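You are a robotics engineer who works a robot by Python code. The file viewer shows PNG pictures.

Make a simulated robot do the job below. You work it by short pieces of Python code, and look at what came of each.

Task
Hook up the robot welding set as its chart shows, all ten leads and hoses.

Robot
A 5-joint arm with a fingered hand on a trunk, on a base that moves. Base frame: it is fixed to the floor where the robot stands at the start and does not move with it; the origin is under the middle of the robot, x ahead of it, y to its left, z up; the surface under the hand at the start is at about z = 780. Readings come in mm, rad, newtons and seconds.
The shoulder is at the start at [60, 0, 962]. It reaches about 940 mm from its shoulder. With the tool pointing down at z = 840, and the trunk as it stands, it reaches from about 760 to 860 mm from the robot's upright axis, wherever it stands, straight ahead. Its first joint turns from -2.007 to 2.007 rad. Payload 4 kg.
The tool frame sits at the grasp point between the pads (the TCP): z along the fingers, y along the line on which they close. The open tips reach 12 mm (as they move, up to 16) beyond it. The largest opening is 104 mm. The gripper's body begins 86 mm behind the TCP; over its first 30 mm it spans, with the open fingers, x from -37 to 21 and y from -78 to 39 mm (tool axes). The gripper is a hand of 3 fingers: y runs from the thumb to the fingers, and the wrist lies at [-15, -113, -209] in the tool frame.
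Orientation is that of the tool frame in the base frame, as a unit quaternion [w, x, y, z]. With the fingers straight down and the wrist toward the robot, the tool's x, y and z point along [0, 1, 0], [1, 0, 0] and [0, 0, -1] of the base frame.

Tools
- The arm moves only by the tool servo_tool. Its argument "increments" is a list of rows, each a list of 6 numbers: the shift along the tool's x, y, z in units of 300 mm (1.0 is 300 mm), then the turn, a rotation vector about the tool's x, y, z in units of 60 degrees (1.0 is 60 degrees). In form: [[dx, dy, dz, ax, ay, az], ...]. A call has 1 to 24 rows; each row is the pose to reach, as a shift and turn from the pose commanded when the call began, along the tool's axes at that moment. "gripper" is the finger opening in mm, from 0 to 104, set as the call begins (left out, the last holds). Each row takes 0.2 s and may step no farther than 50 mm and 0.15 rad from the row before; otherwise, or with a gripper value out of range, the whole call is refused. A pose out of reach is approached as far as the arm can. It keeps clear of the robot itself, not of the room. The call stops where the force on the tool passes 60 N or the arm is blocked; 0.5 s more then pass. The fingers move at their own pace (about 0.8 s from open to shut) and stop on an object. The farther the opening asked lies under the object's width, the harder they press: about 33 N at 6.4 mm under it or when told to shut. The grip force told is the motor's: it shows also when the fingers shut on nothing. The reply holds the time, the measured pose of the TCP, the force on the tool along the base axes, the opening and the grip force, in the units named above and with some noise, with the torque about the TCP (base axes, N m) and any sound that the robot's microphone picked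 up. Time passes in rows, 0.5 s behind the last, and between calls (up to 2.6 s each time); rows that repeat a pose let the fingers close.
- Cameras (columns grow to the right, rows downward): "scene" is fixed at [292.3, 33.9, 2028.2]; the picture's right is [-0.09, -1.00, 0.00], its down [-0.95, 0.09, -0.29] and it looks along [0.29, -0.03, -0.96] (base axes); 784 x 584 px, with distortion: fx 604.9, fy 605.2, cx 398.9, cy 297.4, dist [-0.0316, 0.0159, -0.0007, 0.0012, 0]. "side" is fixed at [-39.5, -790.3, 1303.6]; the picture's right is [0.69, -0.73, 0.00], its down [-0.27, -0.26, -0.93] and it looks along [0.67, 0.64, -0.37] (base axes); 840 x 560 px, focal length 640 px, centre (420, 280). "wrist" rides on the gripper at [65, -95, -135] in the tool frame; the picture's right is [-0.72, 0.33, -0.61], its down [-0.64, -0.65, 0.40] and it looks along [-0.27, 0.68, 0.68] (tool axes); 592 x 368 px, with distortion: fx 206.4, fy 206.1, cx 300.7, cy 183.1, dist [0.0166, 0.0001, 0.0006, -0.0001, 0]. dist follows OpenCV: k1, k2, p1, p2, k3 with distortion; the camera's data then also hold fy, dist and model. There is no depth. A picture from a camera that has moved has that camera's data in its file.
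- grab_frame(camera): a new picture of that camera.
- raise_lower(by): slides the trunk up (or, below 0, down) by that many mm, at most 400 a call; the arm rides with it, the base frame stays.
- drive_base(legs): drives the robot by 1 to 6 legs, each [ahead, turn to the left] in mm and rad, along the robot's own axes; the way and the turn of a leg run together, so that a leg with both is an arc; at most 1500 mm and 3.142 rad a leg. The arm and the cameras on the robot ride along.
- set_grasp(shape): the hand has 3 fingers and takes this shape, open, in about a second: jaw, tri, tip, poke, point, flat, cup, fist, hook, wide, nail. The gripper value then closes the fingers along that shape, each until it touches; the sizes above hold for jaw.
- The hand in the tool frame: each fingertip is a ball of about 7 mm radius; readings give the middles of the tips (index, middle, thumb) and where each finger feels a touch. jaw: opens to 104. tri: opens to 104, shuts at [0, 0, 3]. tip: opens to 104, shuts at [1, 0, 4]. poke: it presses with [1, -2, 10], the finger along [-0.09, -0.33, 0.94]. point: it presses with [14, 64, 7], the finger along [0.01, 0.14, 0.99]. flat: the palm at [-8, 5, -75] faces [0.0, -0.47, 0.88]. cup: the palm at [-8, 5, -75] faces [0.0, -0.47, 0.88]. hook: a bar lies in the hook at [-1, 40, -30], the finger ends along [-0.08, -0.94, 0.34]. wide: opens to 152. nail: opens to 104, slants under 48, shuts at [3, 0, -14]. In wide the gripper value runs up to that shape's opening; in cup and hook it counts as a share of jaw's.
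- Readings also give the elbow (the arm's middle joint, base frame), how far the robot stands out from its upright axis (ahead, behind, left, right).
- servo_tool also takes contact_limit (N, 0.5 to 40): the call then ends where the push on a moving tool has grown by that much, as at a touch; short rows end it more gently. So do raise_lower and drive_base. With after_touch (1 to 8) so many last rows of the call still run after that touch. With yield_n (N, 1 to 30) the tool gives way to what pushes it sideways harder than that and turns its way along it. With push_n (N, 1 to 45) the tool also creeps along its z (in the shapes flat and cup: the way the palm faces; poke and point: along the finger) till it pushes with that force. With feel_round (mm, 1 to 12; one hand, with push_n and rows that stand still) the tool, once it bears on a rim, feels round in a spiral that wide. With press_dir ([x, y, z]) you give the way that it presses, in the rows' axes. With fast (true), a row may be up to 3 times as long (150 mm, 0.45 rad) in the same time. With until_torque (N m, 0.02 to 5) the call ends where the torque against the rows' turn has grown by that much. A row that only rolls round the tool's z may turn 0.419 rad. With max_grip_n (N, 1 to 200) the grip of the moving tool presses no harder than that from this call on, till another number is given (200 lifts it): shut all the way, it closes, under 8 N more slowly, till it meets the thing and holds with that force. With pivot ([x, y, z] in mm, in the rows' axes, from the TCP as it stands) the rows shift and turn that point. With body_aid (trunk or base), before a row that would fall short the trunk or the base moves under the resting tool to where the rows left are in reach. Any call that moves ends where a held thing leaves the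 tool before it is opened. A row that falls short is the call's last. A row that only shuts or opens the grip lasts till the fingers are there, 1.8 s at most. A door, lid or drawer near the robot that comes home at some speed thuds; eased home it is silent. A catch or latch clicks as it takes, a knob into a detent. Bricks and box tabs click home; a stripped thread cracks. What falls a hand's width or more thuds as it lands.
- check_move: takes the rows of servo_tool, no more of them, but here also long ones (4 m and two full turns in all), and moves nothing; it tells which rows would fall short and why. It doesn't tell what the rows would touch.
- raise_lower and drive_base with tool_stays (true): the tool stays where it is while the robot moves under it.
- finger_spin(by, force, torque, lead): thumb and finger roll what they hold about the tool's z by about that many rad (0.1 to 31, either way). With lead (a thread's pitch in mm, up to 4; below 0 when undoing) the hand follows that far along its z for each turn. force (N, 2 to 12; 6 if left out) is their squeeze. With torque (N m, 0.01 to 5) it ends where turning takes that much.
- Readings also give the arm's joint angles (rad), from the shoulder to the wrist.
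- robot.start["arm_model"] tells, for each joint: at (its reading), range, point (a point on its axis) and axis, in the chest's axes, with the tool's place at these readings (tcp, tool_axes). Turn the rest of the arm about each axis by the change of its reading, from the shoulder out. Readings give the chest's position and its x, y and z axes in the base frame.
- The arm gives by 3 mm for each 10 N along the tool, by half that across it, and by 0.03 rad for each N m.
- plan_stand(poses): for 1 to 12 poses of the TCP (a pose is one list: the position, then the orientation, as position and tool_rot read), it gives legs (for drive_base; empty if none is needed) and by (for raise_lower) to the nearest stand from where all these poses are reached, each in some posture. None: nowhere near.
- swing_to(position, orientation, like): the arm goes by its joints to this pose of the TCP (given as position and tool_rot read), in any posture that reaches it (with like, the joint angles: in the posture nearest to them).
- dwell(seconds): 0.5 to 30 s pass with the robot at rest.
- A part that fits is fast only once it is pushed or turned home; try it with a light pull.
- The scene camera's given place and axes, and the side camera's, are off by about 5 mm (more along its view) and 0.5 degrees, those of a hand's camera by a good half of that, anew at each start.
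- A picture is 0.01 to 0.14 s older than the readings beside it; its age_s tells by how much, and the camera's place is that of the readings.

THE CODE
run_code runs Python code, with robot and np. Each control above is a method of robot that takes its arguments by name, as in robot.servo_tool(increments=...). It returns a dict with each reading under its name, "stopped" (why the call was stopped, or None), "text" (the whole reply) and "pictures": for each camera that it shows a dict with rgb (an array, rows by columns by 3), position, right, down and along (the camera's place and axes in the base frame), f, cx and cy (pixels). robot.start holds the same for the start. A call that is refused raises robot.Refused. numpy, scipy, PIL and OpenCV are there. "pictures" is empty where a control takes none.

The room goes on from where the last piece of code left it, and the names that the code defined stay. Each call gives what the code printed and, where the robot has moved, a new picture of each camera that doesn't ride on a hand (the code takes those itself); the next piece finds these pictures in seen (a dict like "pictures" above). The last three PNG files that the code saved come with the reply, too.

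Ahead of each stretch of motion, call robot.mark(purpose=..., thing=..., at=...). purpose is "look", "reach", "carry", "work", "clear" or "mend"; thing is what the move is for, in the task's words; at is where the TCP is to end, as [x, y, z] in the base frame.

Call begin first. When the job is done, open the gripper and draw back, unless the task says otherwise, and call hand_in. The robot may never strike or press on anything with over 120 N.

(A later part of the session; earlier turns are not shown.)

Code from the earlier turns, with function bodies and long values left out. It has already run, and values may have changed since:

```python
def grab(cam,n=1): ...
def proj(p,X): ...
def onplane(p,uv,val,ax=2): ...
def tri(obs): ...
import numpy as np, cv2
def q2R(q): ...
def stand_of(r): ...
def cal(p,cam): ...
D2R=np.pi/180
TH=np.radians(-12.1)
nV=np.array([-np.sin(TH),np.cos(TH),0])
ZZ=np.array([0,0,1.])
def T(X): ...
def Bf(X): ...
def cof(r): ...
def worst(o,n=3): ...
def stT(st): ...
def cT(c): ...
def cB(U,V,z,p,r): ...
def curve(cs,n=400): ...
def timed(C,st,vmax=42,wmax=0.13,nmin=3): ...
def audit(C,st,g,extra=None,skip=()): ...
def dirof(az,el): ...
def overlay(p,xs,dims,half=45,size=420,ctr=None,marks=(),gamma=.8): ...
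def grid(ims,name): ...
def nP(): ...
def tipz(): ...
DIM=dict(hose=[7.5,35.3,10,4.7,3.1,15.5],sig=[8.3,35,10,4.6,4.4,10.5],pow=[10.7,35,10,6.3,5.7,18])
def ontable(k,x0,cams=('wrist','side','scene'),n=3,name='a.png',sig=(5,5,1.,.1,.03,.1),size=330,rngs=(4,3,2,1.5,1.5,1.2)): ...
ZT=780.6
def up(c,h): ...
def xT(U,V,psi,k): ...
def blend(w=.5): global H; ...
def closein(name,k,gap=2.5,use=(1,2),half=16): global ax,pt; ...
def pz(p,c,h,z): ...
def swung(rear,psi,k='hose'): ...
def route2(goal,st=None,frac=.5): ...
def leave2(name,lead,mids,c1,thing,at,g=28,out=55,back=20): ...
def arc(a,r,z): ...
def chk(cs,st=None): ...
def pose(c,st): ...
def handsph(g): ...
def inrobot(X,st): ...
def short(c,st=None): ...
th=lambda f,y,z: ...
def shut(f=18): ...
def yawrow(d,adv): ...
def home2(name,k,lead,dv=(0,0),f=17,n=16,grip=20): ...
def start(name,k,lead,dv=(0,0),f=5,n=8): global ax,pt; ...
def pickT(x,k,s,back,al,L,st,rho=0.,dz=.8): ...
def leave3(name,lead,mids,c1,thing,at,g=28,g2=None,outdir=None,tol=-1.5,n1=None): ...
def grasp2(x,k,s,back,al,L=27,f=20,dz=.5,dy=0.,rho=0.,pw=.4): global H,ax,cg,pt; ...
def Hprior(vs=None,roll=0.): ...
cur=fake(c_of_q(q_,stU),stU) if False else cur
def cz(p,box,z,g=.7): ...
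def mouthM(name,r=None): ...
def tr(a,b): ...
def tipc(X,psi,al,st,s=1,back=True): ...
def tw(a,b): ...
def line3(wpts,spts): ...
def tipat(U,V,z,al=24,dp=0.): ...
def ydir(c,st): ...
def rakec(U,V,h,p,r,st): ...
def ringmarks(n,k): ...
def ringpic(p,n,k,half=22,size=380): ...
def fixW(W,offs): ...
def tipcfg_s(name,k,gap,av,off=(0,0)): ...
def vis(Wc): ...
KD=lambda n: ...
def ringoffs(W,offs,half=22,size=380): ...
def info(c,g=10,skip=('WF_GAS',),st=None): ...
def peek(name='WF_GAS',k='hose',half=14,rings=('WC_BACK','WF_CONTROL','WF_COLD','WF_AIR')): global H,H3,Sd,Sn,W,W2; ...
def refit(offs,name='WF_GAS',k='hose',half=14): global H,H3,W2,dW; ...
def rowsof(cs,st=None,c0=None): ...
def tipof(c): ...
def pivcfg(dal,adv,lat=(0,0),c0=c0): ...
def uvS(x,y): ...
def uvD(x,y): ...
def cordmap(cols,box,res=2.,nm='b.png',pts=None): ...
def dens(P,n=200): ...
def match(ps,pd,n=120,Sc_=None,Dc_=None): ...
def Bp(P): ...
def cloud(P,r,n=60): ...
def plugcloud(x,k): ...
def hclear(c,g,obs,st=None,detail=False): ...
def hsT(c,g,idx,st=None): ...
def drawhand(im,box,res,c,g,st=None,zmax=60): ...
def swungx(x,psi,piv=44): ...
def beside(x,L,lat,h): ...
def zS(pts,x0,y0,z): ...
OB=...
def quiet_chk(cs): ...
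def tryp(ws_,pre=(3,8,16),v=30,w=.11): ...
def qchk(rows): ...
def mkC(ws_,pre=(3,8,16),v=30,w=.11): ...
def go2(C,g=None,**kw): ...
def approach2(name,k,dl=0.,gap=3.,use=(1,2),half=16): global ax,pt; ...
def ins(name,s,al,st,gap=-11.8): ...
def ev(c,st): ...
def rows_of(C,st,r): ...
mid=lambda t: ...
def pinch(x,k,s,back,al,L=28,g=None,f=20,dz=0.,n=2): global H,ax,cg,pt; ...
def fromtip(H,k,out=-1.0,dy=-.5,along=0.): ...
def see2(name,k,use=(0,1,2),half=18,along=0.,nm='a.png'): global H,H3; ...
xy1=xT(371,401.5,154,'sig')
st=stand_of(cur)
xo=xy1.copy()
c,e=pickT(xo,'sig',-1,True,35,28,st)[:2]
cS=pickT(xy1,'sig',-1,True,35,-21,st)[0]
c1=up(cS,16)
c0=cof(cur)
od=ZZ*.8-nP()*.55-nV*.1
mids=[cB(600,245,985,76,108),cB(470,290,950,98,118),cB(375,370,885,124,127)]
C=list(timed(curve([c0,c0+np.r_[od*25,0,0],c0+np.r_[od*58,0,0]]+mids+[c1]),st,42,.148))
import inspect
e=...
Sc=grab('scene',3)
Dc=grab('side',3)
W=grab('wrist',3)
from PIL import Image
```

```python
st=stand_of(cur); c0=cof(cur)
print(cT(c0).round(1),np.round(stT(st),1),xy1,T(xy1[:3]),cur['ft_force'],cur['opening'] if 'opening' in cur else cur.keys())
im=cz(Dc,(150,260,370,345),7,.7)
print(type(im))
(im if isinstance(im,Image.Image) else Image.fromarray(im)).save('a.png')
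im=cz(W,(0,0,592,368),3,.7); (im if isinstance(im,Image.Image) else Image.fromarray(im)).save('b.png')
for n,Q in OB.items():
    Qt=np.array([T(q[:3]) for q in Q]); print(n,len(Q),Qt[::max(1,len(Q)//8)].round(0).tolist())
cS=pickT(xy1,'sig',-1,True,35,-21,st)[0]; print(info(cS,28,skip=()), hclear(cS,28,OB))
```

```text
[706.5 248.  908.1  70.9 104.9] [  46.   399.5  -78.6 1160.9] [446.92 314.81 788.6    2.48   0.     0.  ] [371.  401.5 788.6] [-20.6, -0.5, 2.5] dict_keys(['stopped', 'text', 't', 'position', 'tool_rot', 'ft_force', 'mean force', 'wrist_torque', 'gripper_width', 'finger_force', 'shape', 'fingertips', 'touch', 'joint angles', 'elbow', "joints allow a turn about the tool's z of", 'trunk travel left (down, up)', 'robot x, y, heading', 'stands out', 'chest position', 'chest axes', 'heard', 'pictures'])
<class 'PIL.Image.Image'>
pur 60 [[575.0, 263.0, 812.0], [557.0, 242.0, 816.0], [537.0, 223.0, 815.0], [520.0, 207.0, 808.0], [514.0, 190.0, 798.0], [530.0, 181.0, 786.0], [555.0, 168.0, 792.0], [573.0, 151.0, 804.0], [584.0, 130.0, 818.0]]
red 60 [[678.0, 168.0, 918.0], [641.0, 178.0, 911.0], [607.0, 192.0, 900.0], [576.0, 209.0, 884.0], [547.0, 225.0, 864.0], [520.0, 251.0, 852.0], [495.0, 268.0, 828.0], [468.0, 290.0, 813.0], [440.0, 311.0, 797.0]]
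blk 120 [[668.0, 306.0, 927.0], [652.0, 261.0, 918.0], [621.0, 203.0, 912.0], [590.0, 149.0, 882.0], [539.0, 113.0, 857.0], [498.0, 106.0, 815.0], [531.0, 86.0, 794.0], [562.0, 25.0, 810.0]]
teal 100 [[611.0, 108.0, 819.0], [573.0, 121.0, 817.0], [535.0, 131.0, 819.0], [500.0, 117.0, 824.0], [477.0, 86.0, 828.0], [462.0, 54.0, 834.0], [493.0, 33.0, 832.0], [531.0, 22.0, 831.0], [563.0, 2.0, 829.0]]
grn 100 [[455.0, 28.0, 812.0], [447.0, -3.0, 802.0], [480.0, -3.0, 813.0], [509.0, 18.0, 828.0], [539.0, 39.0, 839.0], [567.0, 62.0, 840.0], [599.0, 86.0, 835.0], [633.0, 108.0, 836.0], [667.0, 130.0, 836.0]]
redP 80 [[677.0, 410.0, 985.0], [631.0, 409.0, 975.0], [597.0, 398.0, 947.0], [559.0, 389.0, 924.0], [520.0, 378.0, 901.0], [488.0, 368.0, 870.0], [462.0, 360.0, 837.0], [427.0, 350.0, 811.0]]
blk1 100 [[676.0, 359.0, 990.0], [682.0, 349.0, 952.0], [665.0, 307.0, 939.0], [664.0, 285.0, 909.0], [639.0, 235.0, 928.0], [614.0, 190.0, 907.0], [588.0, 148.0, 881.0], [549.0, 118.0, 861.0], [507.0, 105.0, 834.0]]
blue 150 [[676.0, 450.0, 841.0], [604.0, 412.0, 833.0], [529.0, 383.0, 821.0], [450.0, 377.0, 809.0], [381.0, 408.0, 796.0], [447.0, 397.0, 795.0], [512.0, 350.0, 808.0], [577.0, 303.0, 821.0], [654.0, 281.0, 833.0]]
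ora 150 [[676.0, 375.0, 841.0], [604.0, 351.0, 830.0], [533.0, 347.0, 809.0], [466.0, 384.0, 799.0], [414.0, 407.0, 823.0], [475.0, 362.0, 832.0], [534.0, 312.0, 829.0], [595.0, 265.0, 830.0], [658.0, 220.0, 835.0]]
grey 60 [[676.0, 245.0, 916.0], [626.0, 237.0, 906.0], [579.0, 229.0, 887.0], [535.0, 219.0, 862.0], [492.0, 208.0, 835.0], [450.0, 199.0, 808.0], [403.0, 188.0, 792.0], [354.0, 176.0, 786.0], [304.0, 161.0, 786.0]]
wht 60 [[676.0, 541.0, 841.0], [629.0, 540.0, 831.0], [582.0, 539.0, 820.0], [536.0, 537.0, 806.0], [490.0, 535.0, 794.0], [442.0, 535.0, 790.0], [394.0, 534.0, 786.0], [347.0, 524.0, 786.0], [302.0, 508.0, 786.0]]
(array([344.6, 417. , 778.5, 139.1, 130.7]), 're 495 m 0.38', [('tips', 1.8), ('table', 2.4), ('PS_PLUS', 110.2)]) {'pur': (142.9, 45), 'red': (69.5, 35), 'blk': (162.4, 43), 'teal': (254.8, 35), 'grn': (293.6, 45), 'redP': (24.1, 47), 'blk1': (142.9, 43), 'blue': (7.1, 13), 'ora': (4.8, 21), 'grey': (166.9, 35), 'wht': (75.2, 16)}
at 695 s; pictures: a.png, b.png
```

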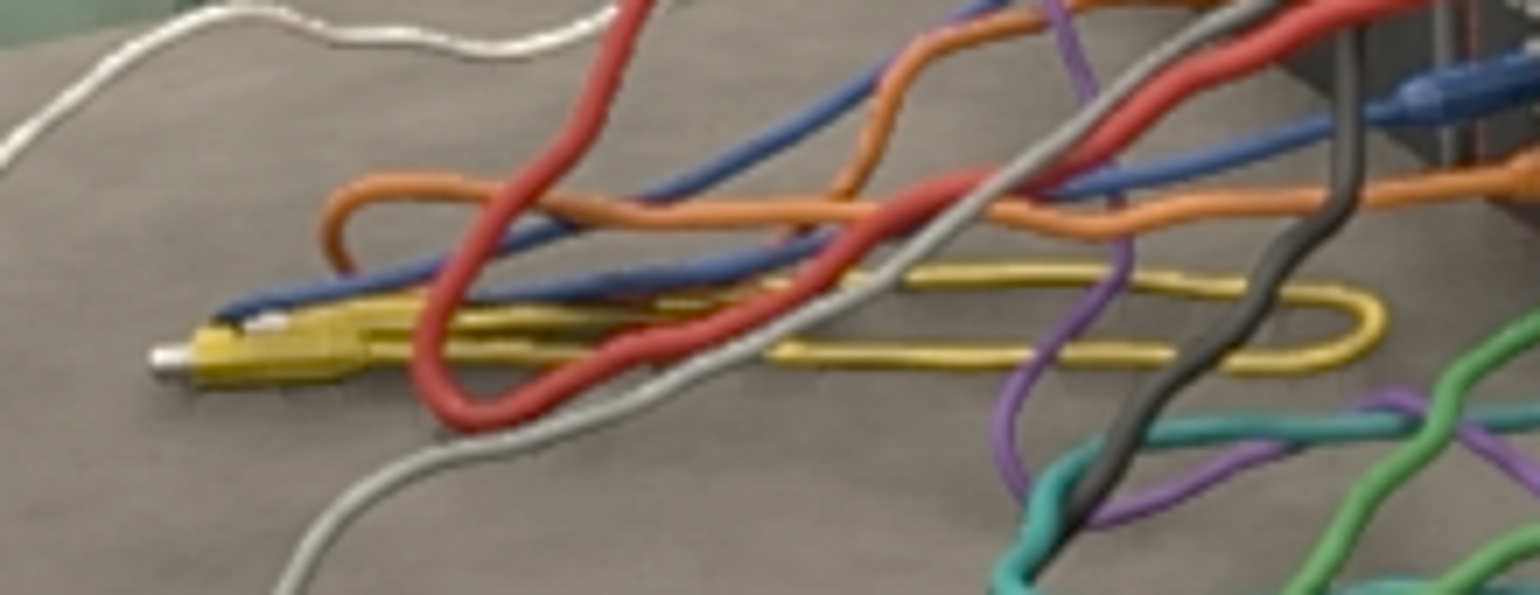

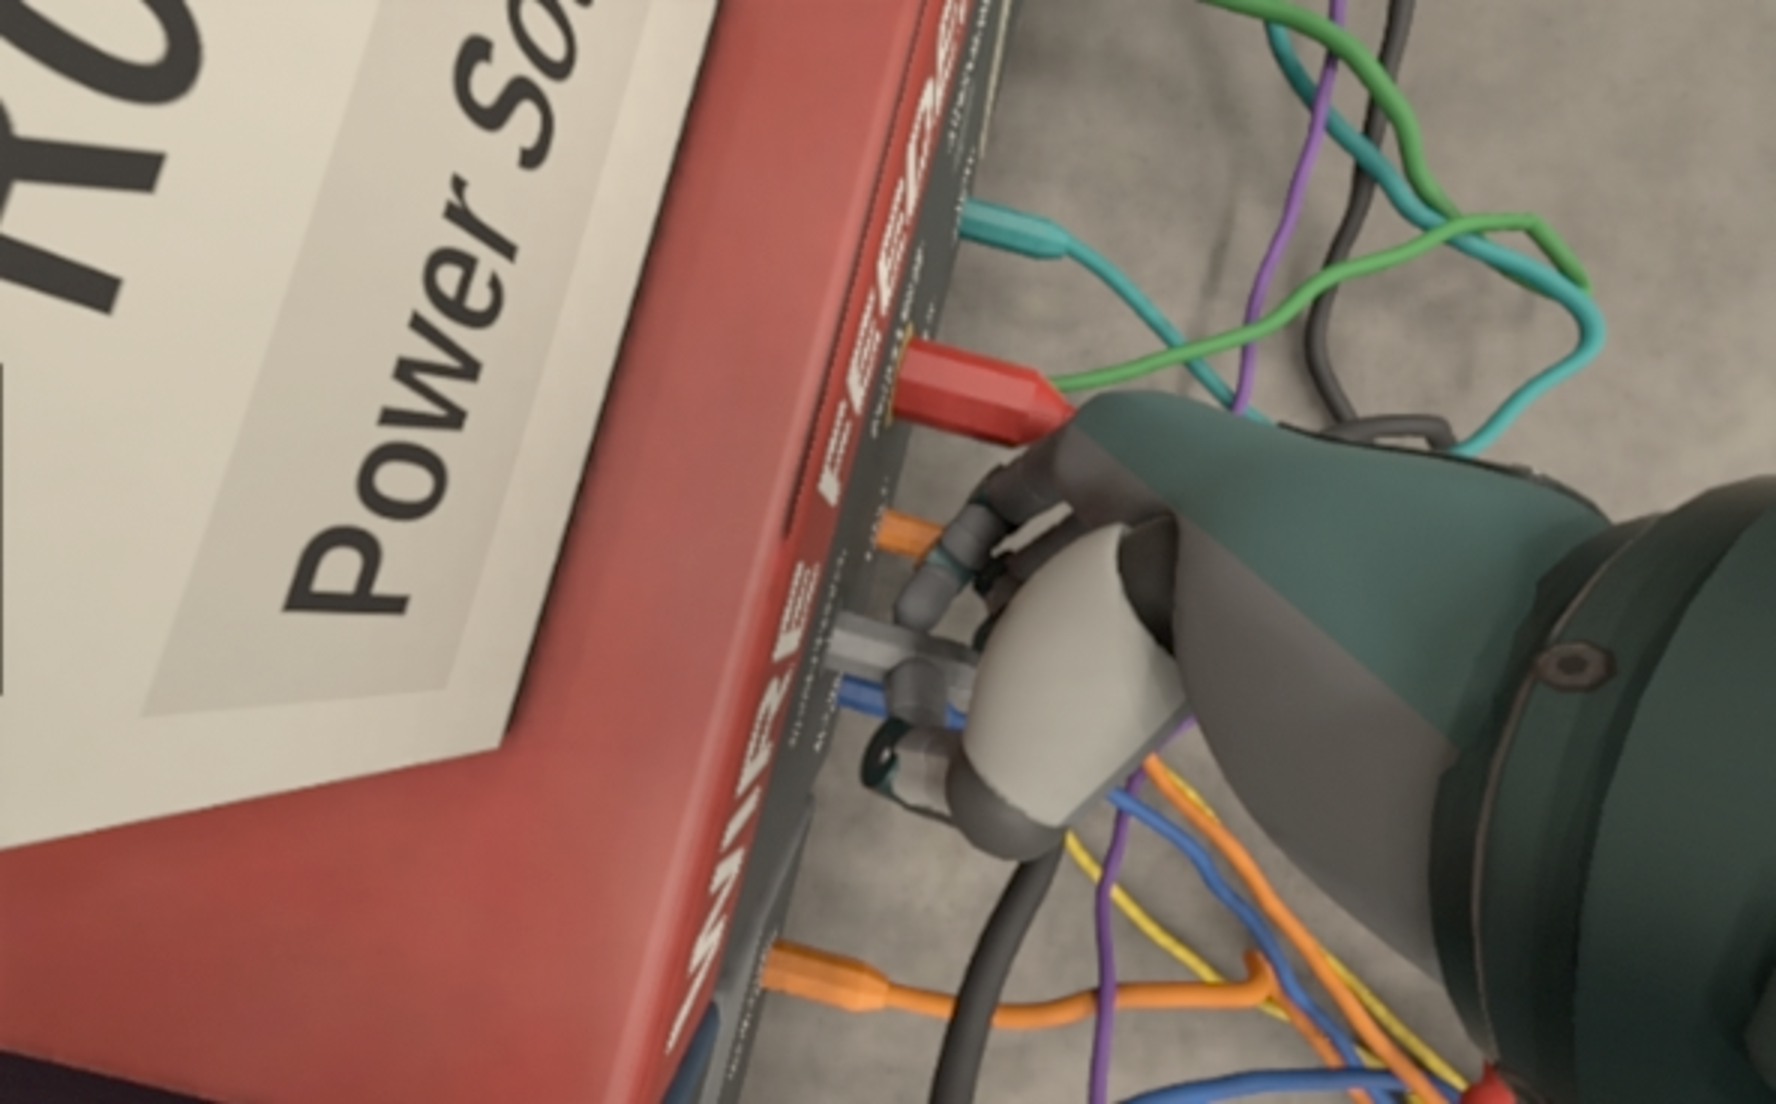

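```python
od=ZZ*.8-nP()*.55-nV*.1
c0=cof(cur)-np.r_[nP()*4,0,0]
def mkp(mids,c1,c0=c0): return list(timed(curve([c0,c0+np.r_[od*25,0,0],c0+np.r_[od*58,0,0]]+mids+[c1]),st,42,.148))
c1=up(cS,24)
for mids in ([cB(600,245,990,76,108),cB(470,290,975,96,116),cB(360,380,925,120,126),cB(340,415,850,135,130)],
             [cB(590,245,990,76,108),cB(440,290,960,98,118),cB(345,385,890,124,127)],
             [cB(590,245,985,76,108),cB(430,280,945,98,118),cB(335,375,865,126,127)]):
    C=mkp(mids,c1); print(len(C),audit(C,st,28,skip=('WF_CONTROL',))[1],worst(audit(C,st,28,skip=('WF_CONTROL',))[0]))
    for c in C[2:]:
        h=hclear(c,28,OB); k_=min(h,key=lambda n:h[n][0]); print('  ',cT(c).round(0),k_,h[k_],info(c,28,skip=('WF_CONTROL',))[1])
    print(qchk(rowsof(C)))
```

```text
16 0.3798532289021015 [('WF_POWER', 4.4), ('WF', 20.4), ('tips', 25.8)]
   [643. 243. 968.  73. 106.] blk (28.2, 4) re 501 m 0.80
   [607. 247. 982.  76. 108.] blk1 (52.8, 6) re 477 m 0.72
   [569. 257. 985.  81. 110.] red (81.9, 6) re 458 m 0.64
   [532. 268. 982.  86. 112.] grey (97.7, 6) re 441 m 0.57
   [496. 283. 976.  92. 115.] red (114.0, 6) re 426 m 0.52
   [463. 301. 968.  98. 117.] redP (110.3, 16) re 413 m 0.48
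   [432. 322. 957. 104. 120.] redP (104.5, 16) re 404 m 0.44
   [403. 345. 944. 111. 122.] redP (103.1, 16) re 398 m 0.42
   [376. 368. 927. 117. 125.] redP (104.9, 16) re 399 m 0.42
   [356. 390. 902. 124. 127.] ora (90.9, 16) re 409 m 0.46
   [346. 405. 868. 131. 129.] redP (45.9, 45) re 434 m 0.42
   [343. 414. 834. 136. 130.] redP (9.4, 45) re 461 m 0.39
   [344. 416. 812. 138. 131.] redP (8.9, 45) re 478 m 0.38
   [345. 417. 802. 139. 131.] redP (13.5, 44) re 486 m 0.38
every row is in reach
15 0.3798532289021015 [('WF_POWER', 4.6), ('WF', 20.8), ('tips', 25.8)]
   [639. 243. 969.  73. 106.] blk (29.2, 4) re 496 m 0.79
   [600. 247. 980.  76. 108.] blk1 (56.3, 6) re 470 m 0.69
   [560. 255. 981.  81. 110.] red (82.7, 6) re 447 m 0.60
   [520. 266. 976.  86. 113.] grey (98.8, 6) re 427 m 0.53
   [482. 279. 967.  92. 115.] red (112.8, 6) re 410 m 0.47
   [447. 296. 955.  98. 118.] redP (109.9, 16) re 397 m 0.42
   [415. 317. 940. 105. 120.] redP (102.1, 16) re 390 m 0.39
   [388. 342. 922. 112. 123.] redP (95.7, 16) re 389 m 0.39
   [367. 366. 897. 120. 125.] ora (85.4, 16) re 400 m 0.43
   [353. 388. 865. 127. 128.] redP (56.3, 44) re 423 m 0.49
   [346. 405. 833. 134. 129.] redP (7.1, 45) re 453 m 0.42
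   [345. 414. 811. 138. 130.] redP (3.8, 45) re 476 m 0.39
   [345. 417. 802. 139. 131.] redP (13.5, 44) re 486 m 0.38
would fall short: row 13 (row 13: the arm can't take that pose from this posture; short by 23.0 mm and 0.087 rad; no clear posture reaches the last po
15 0.3724290184774257 [('WF_POWER', 4.6), ('WF', 20.8), ('tips', 25.8)]
   [638. 243. 967.  73. 106.] blk (27.8, 4) re 496 m 0.79
   [598. 246. 976.  76. 108.] blk1 (54.0, 6) re 469 m 0.68
   [558. 253. 974.  81. 110.] red (77.0, 6) re 445 m 0.59
   [518. 261. 967.  86. 112.] grey (92.2, 6) re 424 m 0.51
   [480. 270. 956.  91. 115.] red (105.0, 3) re 406 m 0.45
   [444. 285. 943.  98. 117.] redP (109.9, 16) re 392 m 0.40
   [412. 303. 926. 104. 120.] redP (101.3, 16) re 384 m 0.37
   [384. 326. 906. 112. 122.] redP (90.8, 16) re 384 m 0.37
   [362. 351. 883. 119. 125.] ora (77.7, 16) re 394 m 0.41
   [348. 376. 856. 127. 127.] ora (51.5, 16) re 417 m 0.49
   [343. 398. 829. 133. 129.] redP (6.9, 45) re 449 m 0.45
   [344. 412. 810. 137. 130.] redP (1.3, 45) re 474 m 0.40
   [345. 417. 802. 139. 131.] redP (13.5, 44) re 486 m 0.38
would fall short: row 13 (row 13: the arm can't take that pose from this posture; short by 22.0 mm and 0.087 rad; no clear posture reaches the last po
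at 695 s; pictures: scene, side
```

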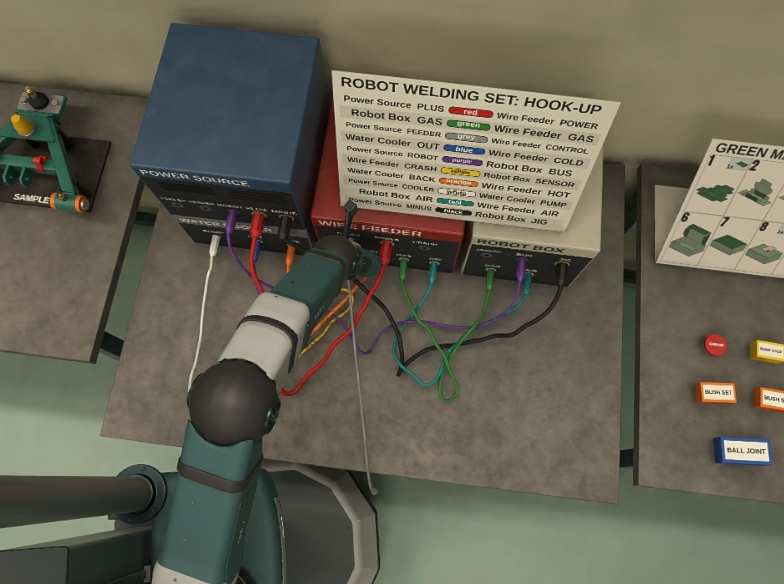

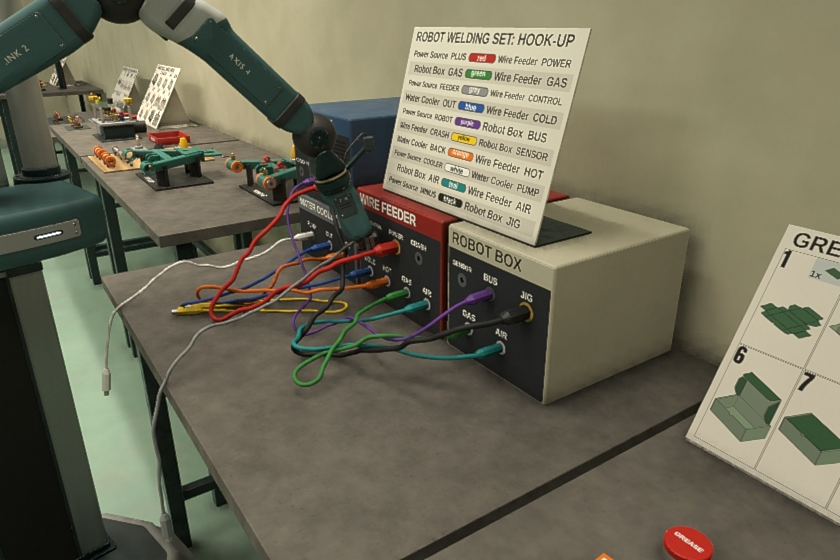

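```python
import dis
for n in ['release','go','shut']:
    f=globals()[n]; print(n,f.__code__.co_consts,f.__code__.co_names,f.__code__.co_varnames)
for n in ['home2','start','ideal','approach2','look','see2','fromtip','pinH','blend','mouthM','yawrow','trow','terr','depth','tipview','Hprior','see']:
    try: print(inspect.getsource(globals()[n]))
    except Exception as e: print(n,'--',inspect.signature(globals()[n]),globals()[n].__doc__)
print(handsph(28)[40:50].round(0))
```

```text
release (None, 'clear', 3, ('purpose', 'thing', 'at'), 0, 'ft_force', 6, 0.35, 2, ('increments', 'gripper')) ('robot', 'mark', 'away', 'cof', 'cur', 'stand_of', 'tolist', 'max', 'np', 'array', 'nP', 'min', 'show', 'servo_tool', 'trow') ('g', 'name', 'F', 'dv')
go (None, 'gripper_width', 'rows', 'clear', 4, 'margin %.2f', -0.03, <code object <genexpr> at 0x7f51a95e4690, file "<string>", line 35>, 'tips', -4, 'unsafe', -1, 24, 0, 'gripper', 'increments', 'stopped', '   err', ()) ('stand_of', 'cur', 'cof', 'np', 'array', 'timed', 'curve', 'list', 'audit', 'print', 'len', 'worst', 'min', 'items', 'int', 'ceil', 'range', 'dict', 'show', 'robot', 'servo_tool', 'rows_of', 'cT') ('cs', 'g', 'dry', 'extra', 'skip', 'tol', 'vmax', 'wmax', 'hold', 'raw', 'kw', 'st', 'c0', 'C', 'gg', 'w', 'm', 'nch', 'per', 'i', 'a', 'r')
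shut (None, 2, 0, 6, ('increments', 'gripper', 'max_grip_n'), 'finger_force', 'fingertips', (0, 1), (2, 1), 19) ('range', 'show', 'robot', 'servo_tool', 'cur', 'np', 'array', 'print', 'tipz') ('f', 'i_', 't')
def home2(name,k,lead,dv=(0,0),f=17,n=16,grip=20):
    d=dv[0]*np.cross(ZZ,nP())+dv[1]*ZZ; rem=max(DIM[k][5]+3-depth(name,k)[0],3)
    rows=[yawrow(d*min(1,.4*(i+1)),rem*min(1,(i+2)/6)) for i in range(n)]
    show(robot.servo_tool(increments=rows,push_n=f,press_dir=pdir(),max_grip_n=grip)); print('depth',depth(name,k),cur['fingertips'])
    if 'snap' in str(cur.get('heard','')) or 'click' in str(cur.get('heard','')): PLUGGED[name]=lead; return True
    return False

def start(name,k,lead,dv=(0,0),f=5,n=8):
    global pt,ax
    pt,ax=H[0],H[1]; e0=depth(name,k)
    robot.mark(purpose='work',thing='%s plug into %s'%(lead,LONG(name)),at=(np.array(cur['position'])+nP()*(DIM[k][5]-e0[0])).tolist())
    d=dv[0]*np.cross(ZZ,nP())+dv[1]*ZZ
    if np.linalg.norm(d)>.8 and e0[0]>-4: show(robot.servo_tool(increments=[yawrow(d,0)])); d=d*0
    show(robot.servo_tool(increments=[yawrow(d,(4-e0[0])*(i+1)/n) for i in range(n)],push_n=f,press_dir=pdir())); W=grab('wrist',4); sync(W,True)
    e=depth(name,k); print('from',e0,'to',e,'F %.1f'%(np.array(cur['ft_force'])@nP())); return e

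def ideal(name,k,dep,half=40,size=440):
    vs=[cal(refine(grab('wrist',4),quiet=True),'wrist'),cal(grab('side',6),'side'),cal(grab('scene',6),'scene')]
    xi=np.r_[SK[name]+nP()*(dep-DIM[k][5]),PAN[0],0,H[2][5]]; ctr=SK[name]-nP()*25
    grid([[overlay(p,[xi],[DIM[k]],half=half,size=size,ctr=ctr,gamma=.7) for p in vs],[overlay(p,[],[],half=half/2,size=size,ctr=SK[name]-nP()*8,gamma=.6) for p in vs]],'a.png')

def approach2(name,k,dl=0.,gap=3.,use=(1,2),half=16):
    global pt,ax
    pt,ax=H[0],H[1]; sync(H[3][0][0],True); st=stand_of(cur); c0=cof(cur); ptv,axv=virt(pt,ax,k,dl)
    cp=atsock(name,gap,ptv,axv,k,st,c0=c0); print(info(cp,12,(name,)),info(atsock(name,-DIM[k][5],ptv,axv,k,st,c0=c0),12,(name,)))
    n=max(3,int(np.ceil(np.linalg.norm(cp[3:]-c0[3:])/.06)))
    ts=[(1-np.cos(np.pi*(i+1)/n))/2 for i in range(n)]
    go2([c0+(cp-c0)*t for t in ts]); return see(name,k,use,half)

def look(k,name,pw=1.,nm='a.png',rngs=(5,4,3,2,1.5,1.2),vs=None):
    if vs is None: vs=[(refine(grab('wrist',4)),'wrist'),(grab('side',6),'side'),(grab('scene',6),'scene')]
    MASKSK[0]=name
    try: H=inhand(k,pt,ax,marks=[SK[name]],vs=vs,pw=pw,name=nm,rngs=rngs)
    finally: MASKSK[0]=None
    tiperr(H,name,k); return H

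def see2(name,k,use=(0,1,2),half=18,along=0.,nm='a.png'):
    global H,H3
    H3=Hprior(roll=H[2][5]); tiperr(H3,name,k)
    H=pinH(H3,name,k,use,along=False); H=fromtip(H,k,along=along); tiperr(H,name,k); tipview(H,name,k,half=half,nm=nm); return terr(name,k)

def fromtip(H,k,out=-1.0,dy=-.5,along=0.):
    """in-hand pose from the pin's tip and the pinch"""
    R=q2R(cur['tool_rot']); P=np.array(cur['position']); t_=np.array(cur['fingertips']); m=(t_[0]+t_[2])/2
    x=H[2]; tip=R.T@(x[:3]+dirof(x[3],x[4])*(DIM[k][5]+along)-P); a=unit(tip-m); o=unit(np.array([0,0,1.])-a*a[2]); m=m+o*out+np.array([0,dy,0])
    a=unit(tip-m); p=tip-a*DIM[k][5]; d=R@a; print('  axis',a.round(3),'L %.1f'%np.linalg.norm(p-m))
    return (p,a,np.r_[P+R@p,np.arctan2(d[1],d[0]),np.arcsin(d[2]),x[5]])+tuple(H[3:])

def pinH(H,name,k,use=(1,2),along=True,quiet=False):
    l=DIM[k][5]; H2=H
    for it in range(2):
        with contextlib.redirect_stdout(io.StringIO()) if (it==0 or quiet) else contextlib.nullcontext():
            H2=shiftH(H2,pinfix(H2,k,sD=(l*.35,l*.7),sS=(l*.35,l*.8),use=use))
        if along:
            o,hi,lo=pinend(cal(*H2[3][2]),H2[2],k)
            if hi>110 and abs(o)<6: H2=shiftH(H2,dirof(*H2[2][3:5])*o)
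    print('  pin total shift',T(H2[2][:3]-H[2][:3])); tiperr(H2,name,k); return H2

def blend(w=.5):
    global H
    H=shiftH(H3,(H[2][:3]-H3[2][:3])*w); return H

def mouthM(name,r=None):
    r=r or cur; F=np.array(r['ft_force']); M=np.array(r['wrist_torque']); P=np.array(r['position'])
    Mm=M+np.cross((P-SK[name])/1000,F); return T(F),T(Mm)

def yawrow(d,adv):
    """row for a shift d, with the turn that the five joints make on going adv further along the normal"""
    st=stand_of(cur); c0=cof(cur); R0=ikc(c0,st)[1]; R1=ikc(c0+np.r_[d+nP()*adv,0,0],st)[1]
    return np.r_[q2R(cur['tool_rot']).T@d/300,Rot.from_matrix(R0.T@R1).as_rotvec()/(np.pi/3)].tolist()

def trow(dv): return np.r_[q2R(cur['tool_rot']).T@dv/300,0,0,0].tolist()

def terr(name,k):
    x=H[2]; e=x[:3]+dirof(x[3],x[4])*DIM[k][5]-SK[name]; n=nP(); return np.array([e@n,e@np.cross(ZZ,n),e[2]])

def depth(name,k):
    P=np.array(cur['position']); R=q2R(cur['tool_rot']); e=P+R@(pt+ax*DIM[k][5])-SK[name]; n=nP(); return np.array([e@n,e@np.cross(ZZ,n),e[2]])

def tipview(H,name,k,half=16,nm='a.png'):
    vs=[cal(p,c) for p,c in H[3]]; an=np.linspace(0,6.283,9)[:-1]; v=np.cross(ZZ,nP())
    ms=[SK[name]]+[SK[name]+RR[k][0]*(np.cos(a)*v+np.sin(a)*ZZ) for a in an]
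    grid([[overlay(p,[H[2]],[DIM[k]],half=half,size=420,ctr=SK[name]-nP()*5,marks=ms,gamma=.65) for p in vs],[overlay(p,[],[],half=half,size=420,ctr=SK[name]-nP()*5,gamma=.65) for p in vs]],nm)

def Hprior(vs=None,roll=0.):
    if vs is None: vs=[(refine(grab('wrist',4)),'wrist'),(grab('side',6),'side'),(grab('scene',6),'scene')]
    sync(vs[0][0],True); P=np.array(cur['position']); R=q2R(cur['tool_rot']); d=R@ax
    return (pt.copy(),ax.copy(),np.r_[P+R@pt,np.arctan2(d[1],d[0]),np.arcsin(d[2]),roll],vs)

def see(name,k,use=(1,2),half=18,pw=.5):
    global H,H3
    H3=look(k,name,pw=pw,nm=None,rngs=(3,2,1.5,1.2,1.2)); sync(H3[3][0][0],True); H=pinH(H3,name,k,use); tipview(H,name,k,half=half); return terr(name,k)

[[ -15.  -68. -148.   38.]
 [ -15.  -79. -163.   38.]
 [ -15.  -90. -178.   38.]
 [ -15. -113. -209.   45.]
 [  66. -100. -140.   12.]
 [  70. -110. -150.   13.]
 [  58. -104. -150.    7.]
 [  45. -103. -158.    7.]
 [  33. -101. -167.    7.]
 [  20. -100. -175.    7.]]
at 695 s; pictures: none, as the robot has not moved
```

```python
mids=[cB(600,245,990,76,108),cB(470,290,975,96,116),cB(360,380,925,120,126),cB(338,417,850,135,130)]
c1=up(cS,22)
r=leave3('WF_CONTROL','grey',mids,c1,'yellow plug',cS,g=26,g2=28,outdir=od)
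print(cT(cof(cur)).round(1),cur['ft_force'],tipz())
W=grab('wrist',4); Sc=grab('scene',4); Dc=grab('side',4)
cz(W,(0,0,592,368),3,.7).save('a.png'); cz(Dc,(130,240,350,345),7,.7).save('b.png')
```

```text
t 696.7 stop None c [709.12 249.18 906.2   70.77 104.5 ] st [  48.25  399.39  -78.48 1158.7 ] F [-0.98 -1.13  2.1 ] g 26.3 0.0 
    touch : [None, [-11.3, 2.8, -23.3], None]
    joints allow a turn about the tool's z of : [0.0, 0.0]
rows 8 clear [('WF_POWER', 5.0), ('WF', 14.4), ('PS', 50.3), ('WF_HOT', 57.2)] margin 0.47
t 698.8 stop None c [465.15 299.05 967.1   97.86 116.62] st [  48.45  399.43  -78.48 1158.7 ] F [ 0.31  0.47 -0.6 ] g 25.9 0.0 
    joints allow a turn about the tool's z of : [0.0, 0.0]
   err [ 1.04 -1.44 -1.15 -0.2  -0.26]
rows 8 clear [('tips', 23.8), ('table', 24.4), ('PS_PLUS', 108.0), ('PS_ROBOT', 110.7)] margin 0.38
t 700.9 stop None c [343.62 418.43 800.8  139.42 130.51] st [  48.33  399.51  -78.48 1158.7 ] F [-0.38 -0.59 -0.7 ] g 27.7 0.2 
    joints allow a turn about the tool's z of : [0.0, 0.0]
   err [-0.93  1.45  0.33  0.28 -0.16]
[343.6 418.4 800.8 139.4 130.5] [-0.5, -0.5, -0.7] [30.48 32.13]
at 701 s; pictures: scene, side, a.png, b.png
```

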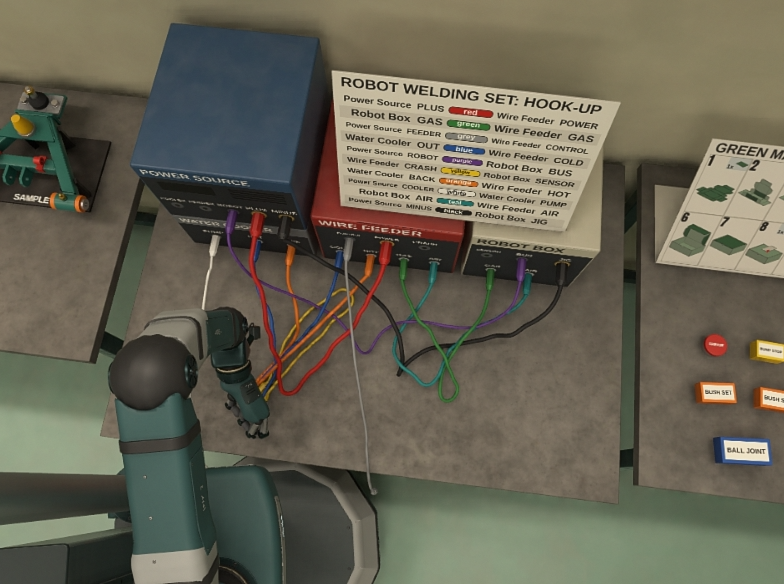

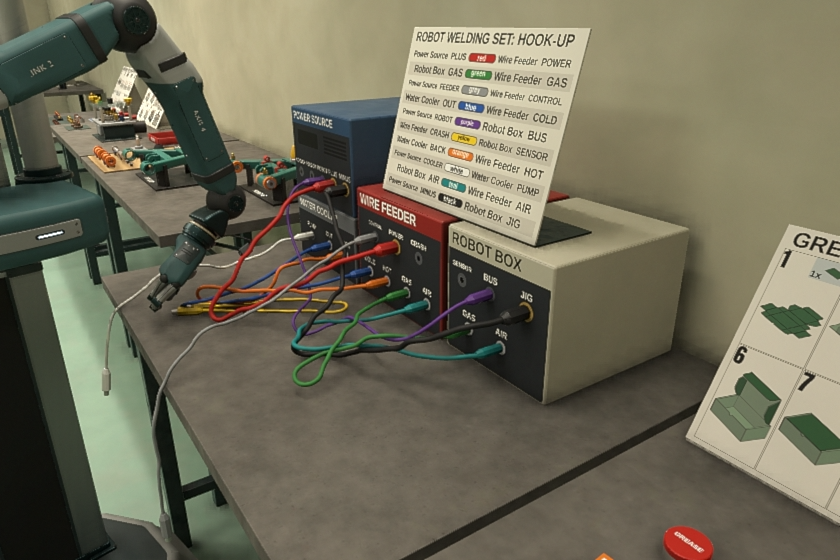

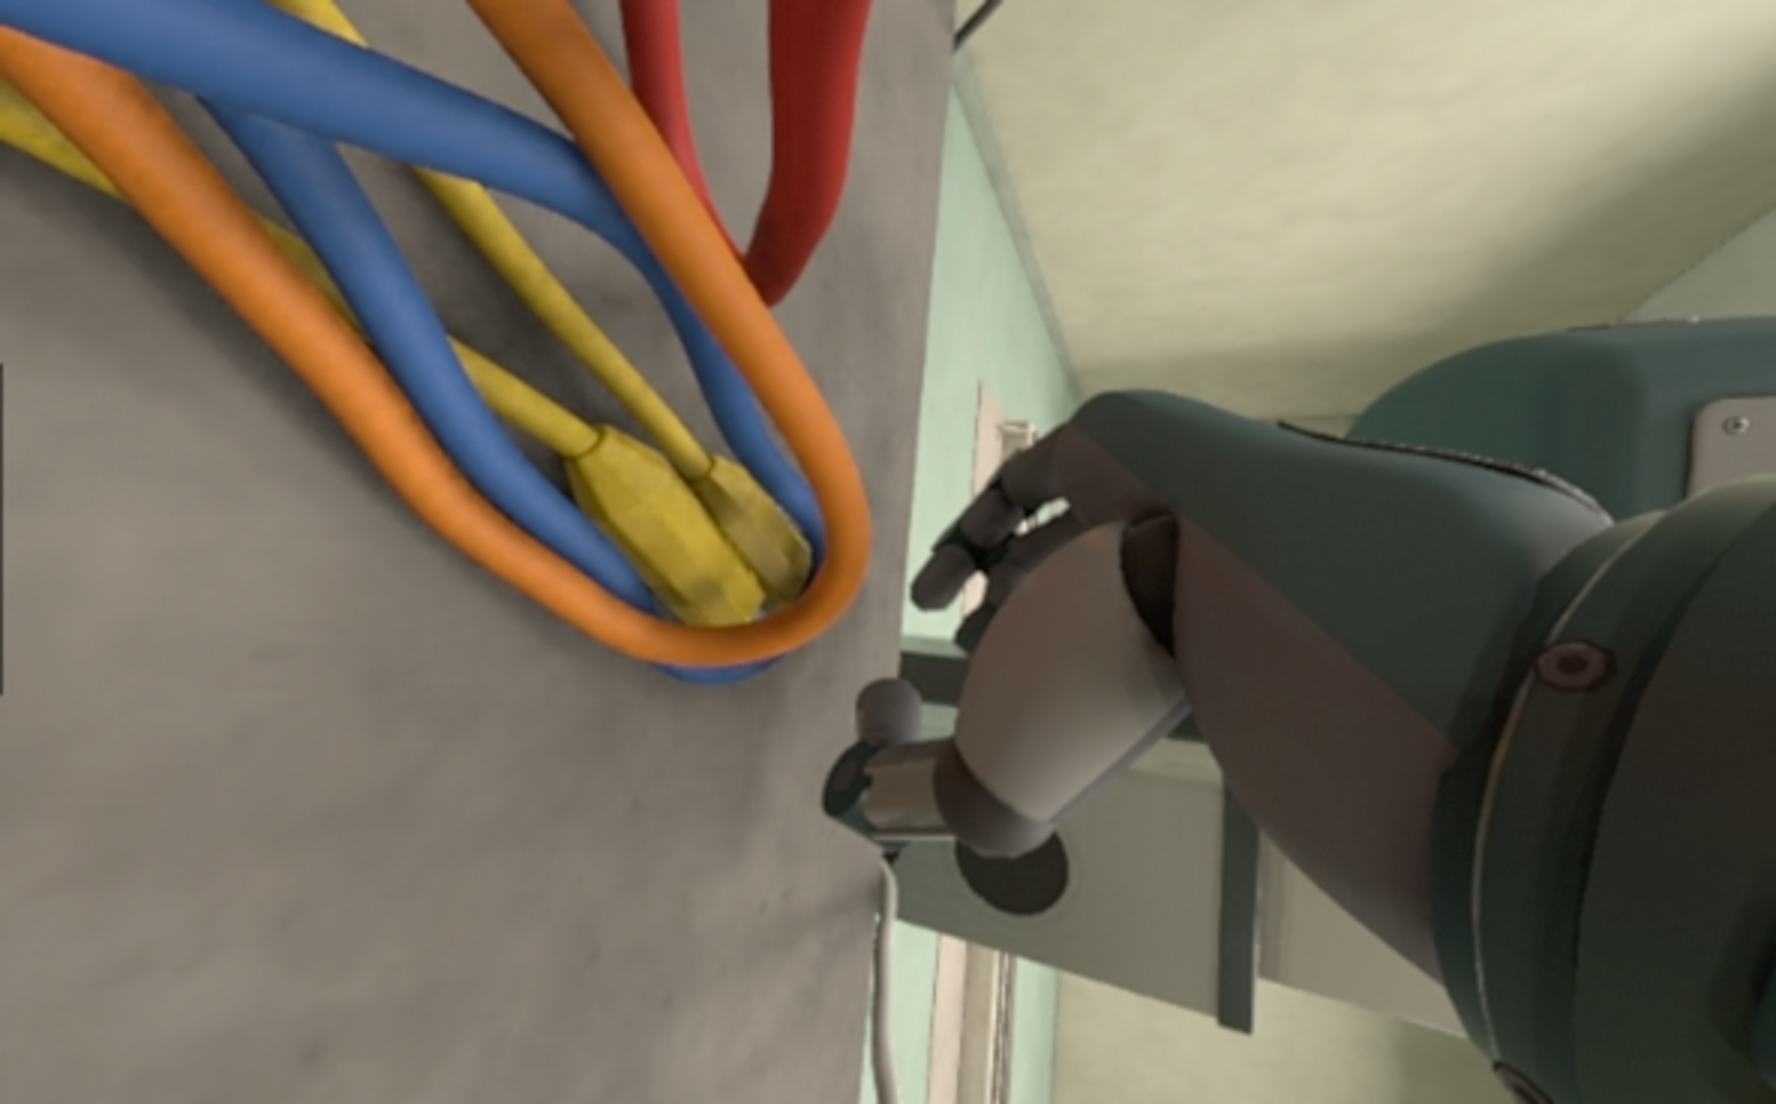

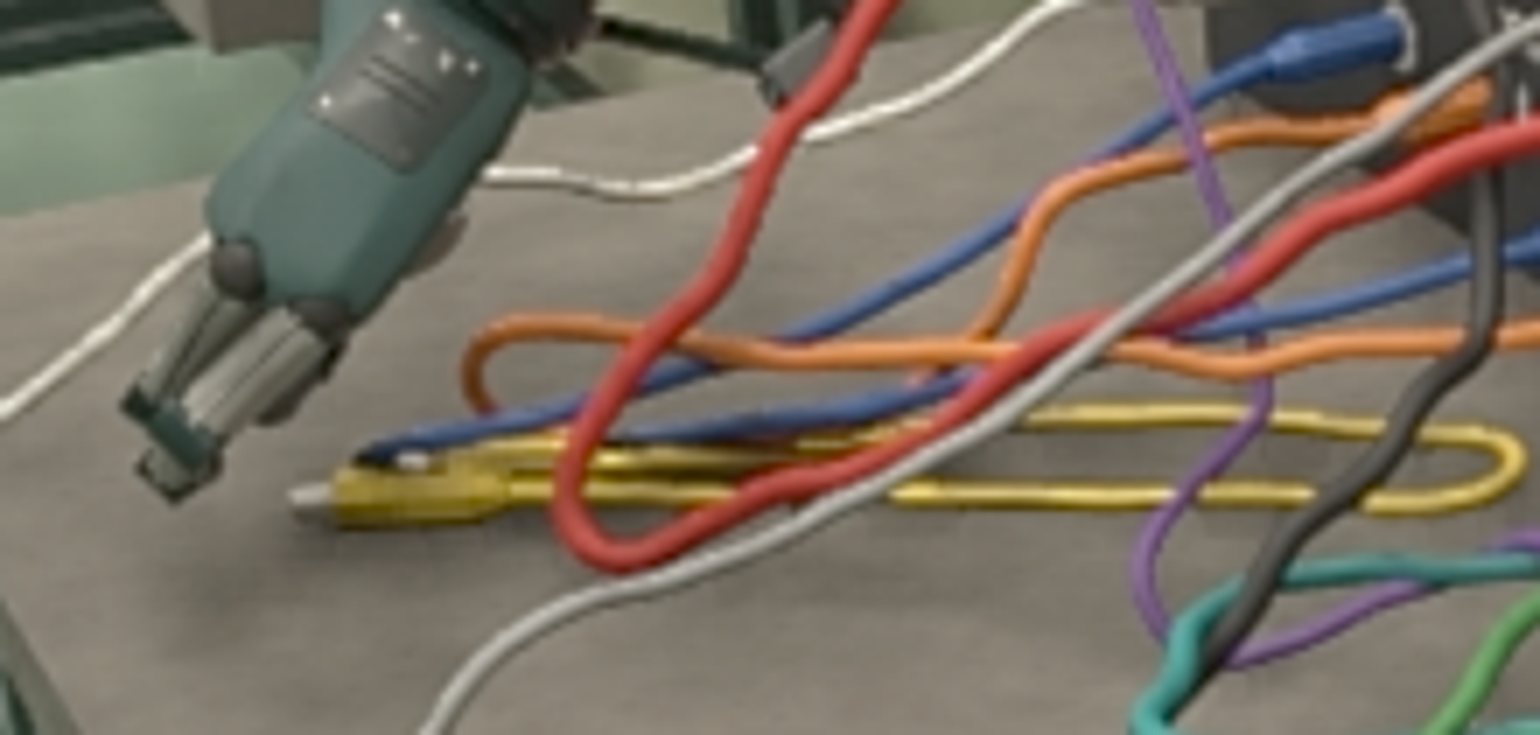

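```python
OB['grey0']=OB['grey']
Wc=cal(W,'wrist'); Dcc=cal(Dc,'side')
xy2=xT(396,409,150,'sig')
ctr=(xy1[:3]+xy2[:3])/2-dirof(xy1[3],0)*15
grid([[overlay(p,[xy1,xy2],[DIM['sig']]*2,half=50,size=700,ctr=ctr,gamma=.7) for p in (Wc,Dcc)],[overlay(p,[],[],half=50,size=700,ctr=ctr,gamma=.7) for p in (Wc,Dcc)]],'a.png')
print(DIM['sig'],cur['fingertips'])
R=q2R(cur['tool_rot']);P=np.array(cur['position'])
for t in cur['fingertips']: print(T(P+R@np.array(t)).round(1))
```

```text
[8.0, 36, 10, 3.2, 4.4, 11.8] [[1.2, 20.8, -13.4], [-9.1, -3.2, -46.8], [1.3, -22.6, -15.6]]
[336.7 397.  811.1]
[360.6 408.1 844.2]
[366.  429.  812.7]
at 701 s; pictures: a.png
```

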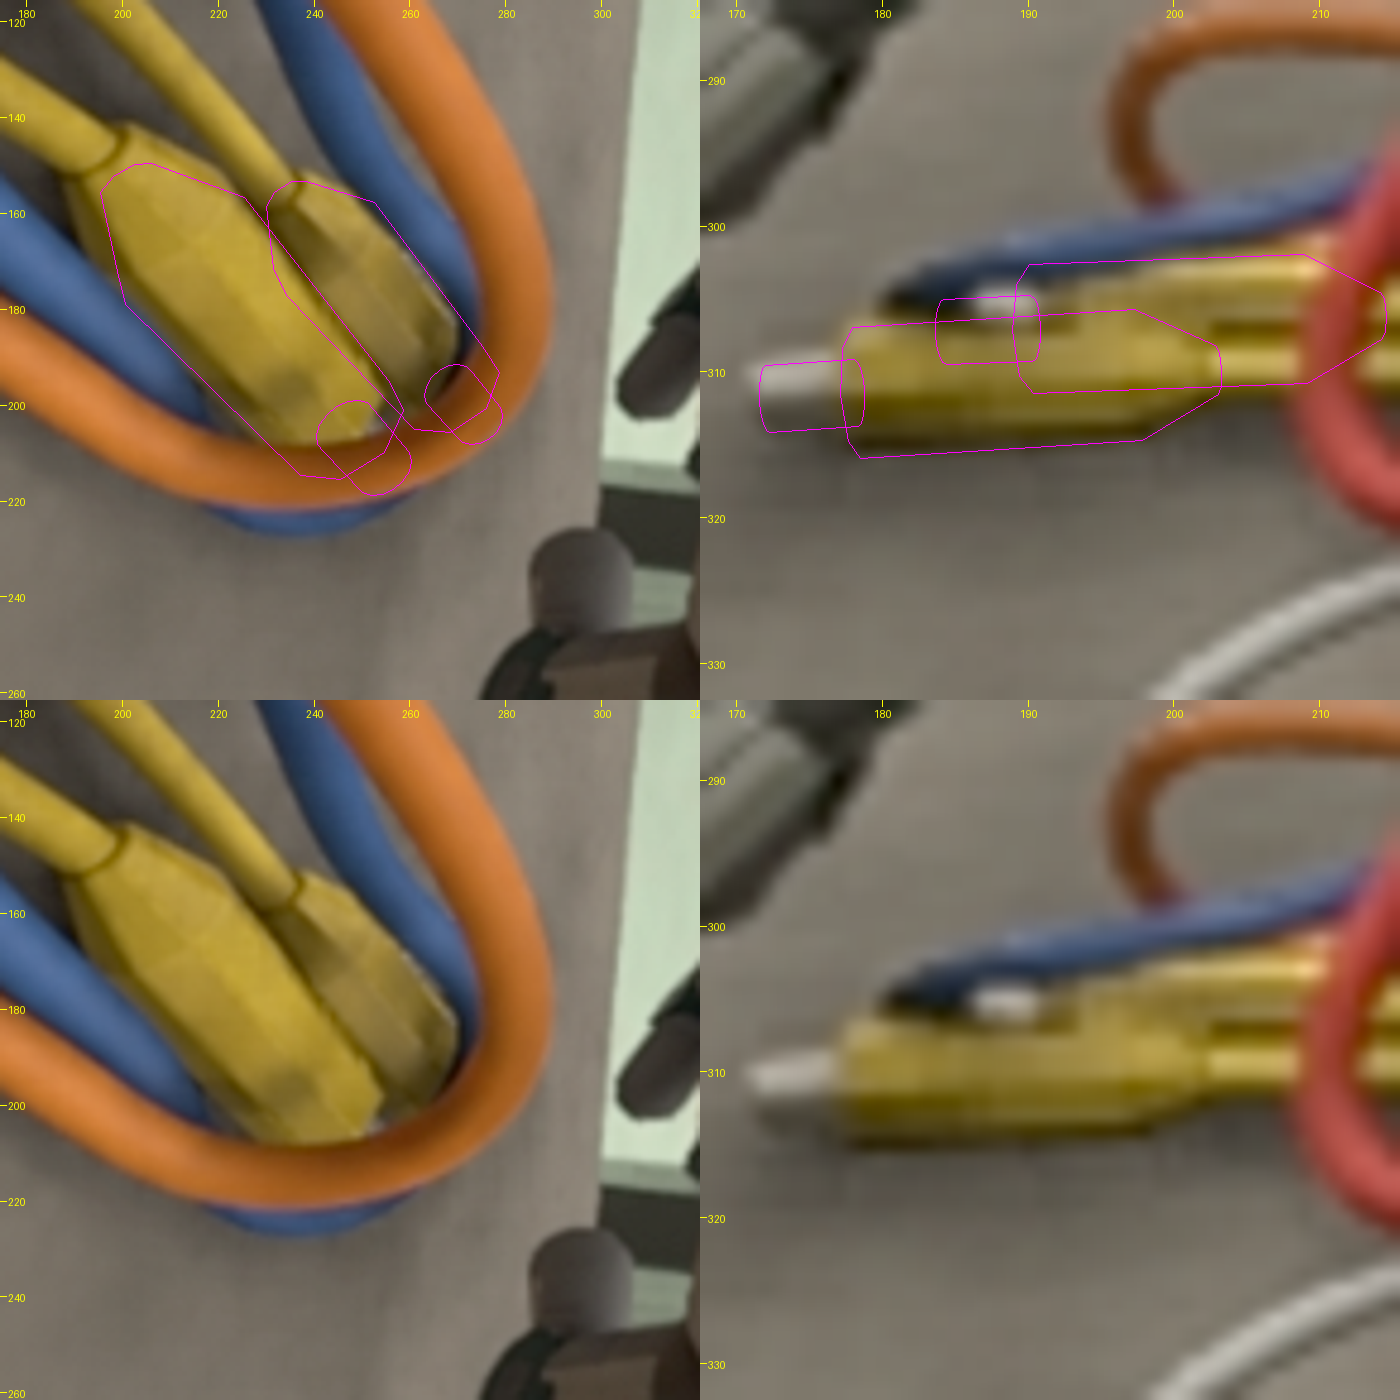

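```python
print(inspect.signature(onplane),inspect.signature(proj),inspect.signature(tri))
def oz(p,uv,h): return T(onplane(p,uv,ZT+h)).round(1)
for nm,uvs,hs in [('blue left',[(165,148),(185,170),(200,187),(215,203),(235,220)],(4.5,8,12)),('blue upper',[(240,125),(248,148),(262,168),(272,183)],(16,20,24)),
   ('y1 neck',[(235,155)],(8,)),('y2 neck',[(195,148)],(8,10)),('ora tip',[(200,205),(240,215),(270,205),(282,180),(270,145)],(15,25,35,42))]:
    for h in hs:
        X=[onplane(Wc,uv,ZT+h) for uv in uvs]
        print(nm,h,[ (T(x)[:2].round(0).tolist(), np.round(proj(Dcc,x),1).ravel().tolist()) for x in X])
```

```text
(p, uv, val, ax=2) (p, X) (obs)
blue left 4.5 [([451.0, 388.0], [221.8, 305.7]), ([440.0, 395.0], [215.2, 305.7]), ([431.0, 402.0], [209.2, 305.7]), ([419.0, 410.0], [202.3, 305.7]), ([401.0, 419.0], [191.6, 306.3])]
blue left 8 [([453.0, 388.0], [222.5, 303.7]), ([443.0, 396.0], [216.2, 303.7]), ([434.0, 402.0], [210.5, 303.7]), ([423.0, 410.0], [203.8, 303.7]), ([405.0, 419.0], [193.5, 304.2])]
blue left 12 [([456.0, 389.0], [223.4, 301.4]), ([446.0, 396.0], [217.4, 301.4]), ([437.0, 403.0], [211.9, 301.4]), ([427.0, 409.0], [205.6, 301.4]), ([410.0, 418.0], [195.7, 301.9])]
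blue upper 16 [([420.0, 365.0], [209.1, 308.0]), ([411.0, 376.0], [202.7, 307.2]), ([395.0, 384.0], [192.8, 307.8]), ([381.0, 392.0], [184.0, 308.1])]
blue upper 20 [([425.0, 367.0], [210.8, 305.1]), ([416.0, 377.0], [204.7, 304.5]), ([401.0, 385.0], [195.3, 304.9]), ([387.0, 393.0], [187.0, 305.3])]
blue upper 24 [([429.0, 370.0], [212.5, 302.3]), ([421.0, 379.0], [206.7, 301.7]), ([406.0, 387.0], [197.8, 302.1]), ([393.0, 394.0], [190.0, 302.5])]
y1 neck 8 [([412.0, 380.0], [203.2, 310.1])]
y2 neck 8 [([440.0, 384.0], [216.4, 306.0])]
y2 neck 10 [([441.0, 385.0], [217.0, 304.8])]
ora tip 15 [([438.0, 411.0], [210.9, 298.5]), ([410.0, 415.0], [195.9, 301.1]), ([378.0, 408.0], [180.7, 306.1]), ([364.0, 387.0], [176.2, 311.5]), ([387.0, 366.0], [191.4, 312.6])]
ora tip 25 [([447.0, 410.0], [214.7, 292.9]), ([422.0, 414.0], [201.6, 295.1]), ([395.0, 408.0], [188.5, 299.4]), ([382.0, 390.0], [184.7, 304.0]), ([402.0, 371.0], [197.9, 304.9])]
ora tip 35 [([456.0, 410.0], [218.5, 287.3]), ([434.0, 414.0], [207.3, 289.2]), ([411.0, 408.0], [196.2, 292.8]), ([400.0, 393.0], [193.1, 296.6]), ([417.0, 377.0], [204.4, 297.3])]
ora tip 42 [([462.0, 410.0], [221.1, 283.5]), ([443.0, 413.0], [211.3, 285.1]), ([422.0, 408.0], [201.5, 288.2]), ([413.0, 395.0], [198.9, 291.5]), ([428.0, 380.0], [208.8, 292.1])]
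at 701 s; pictures: none, as the robot has not moved
```

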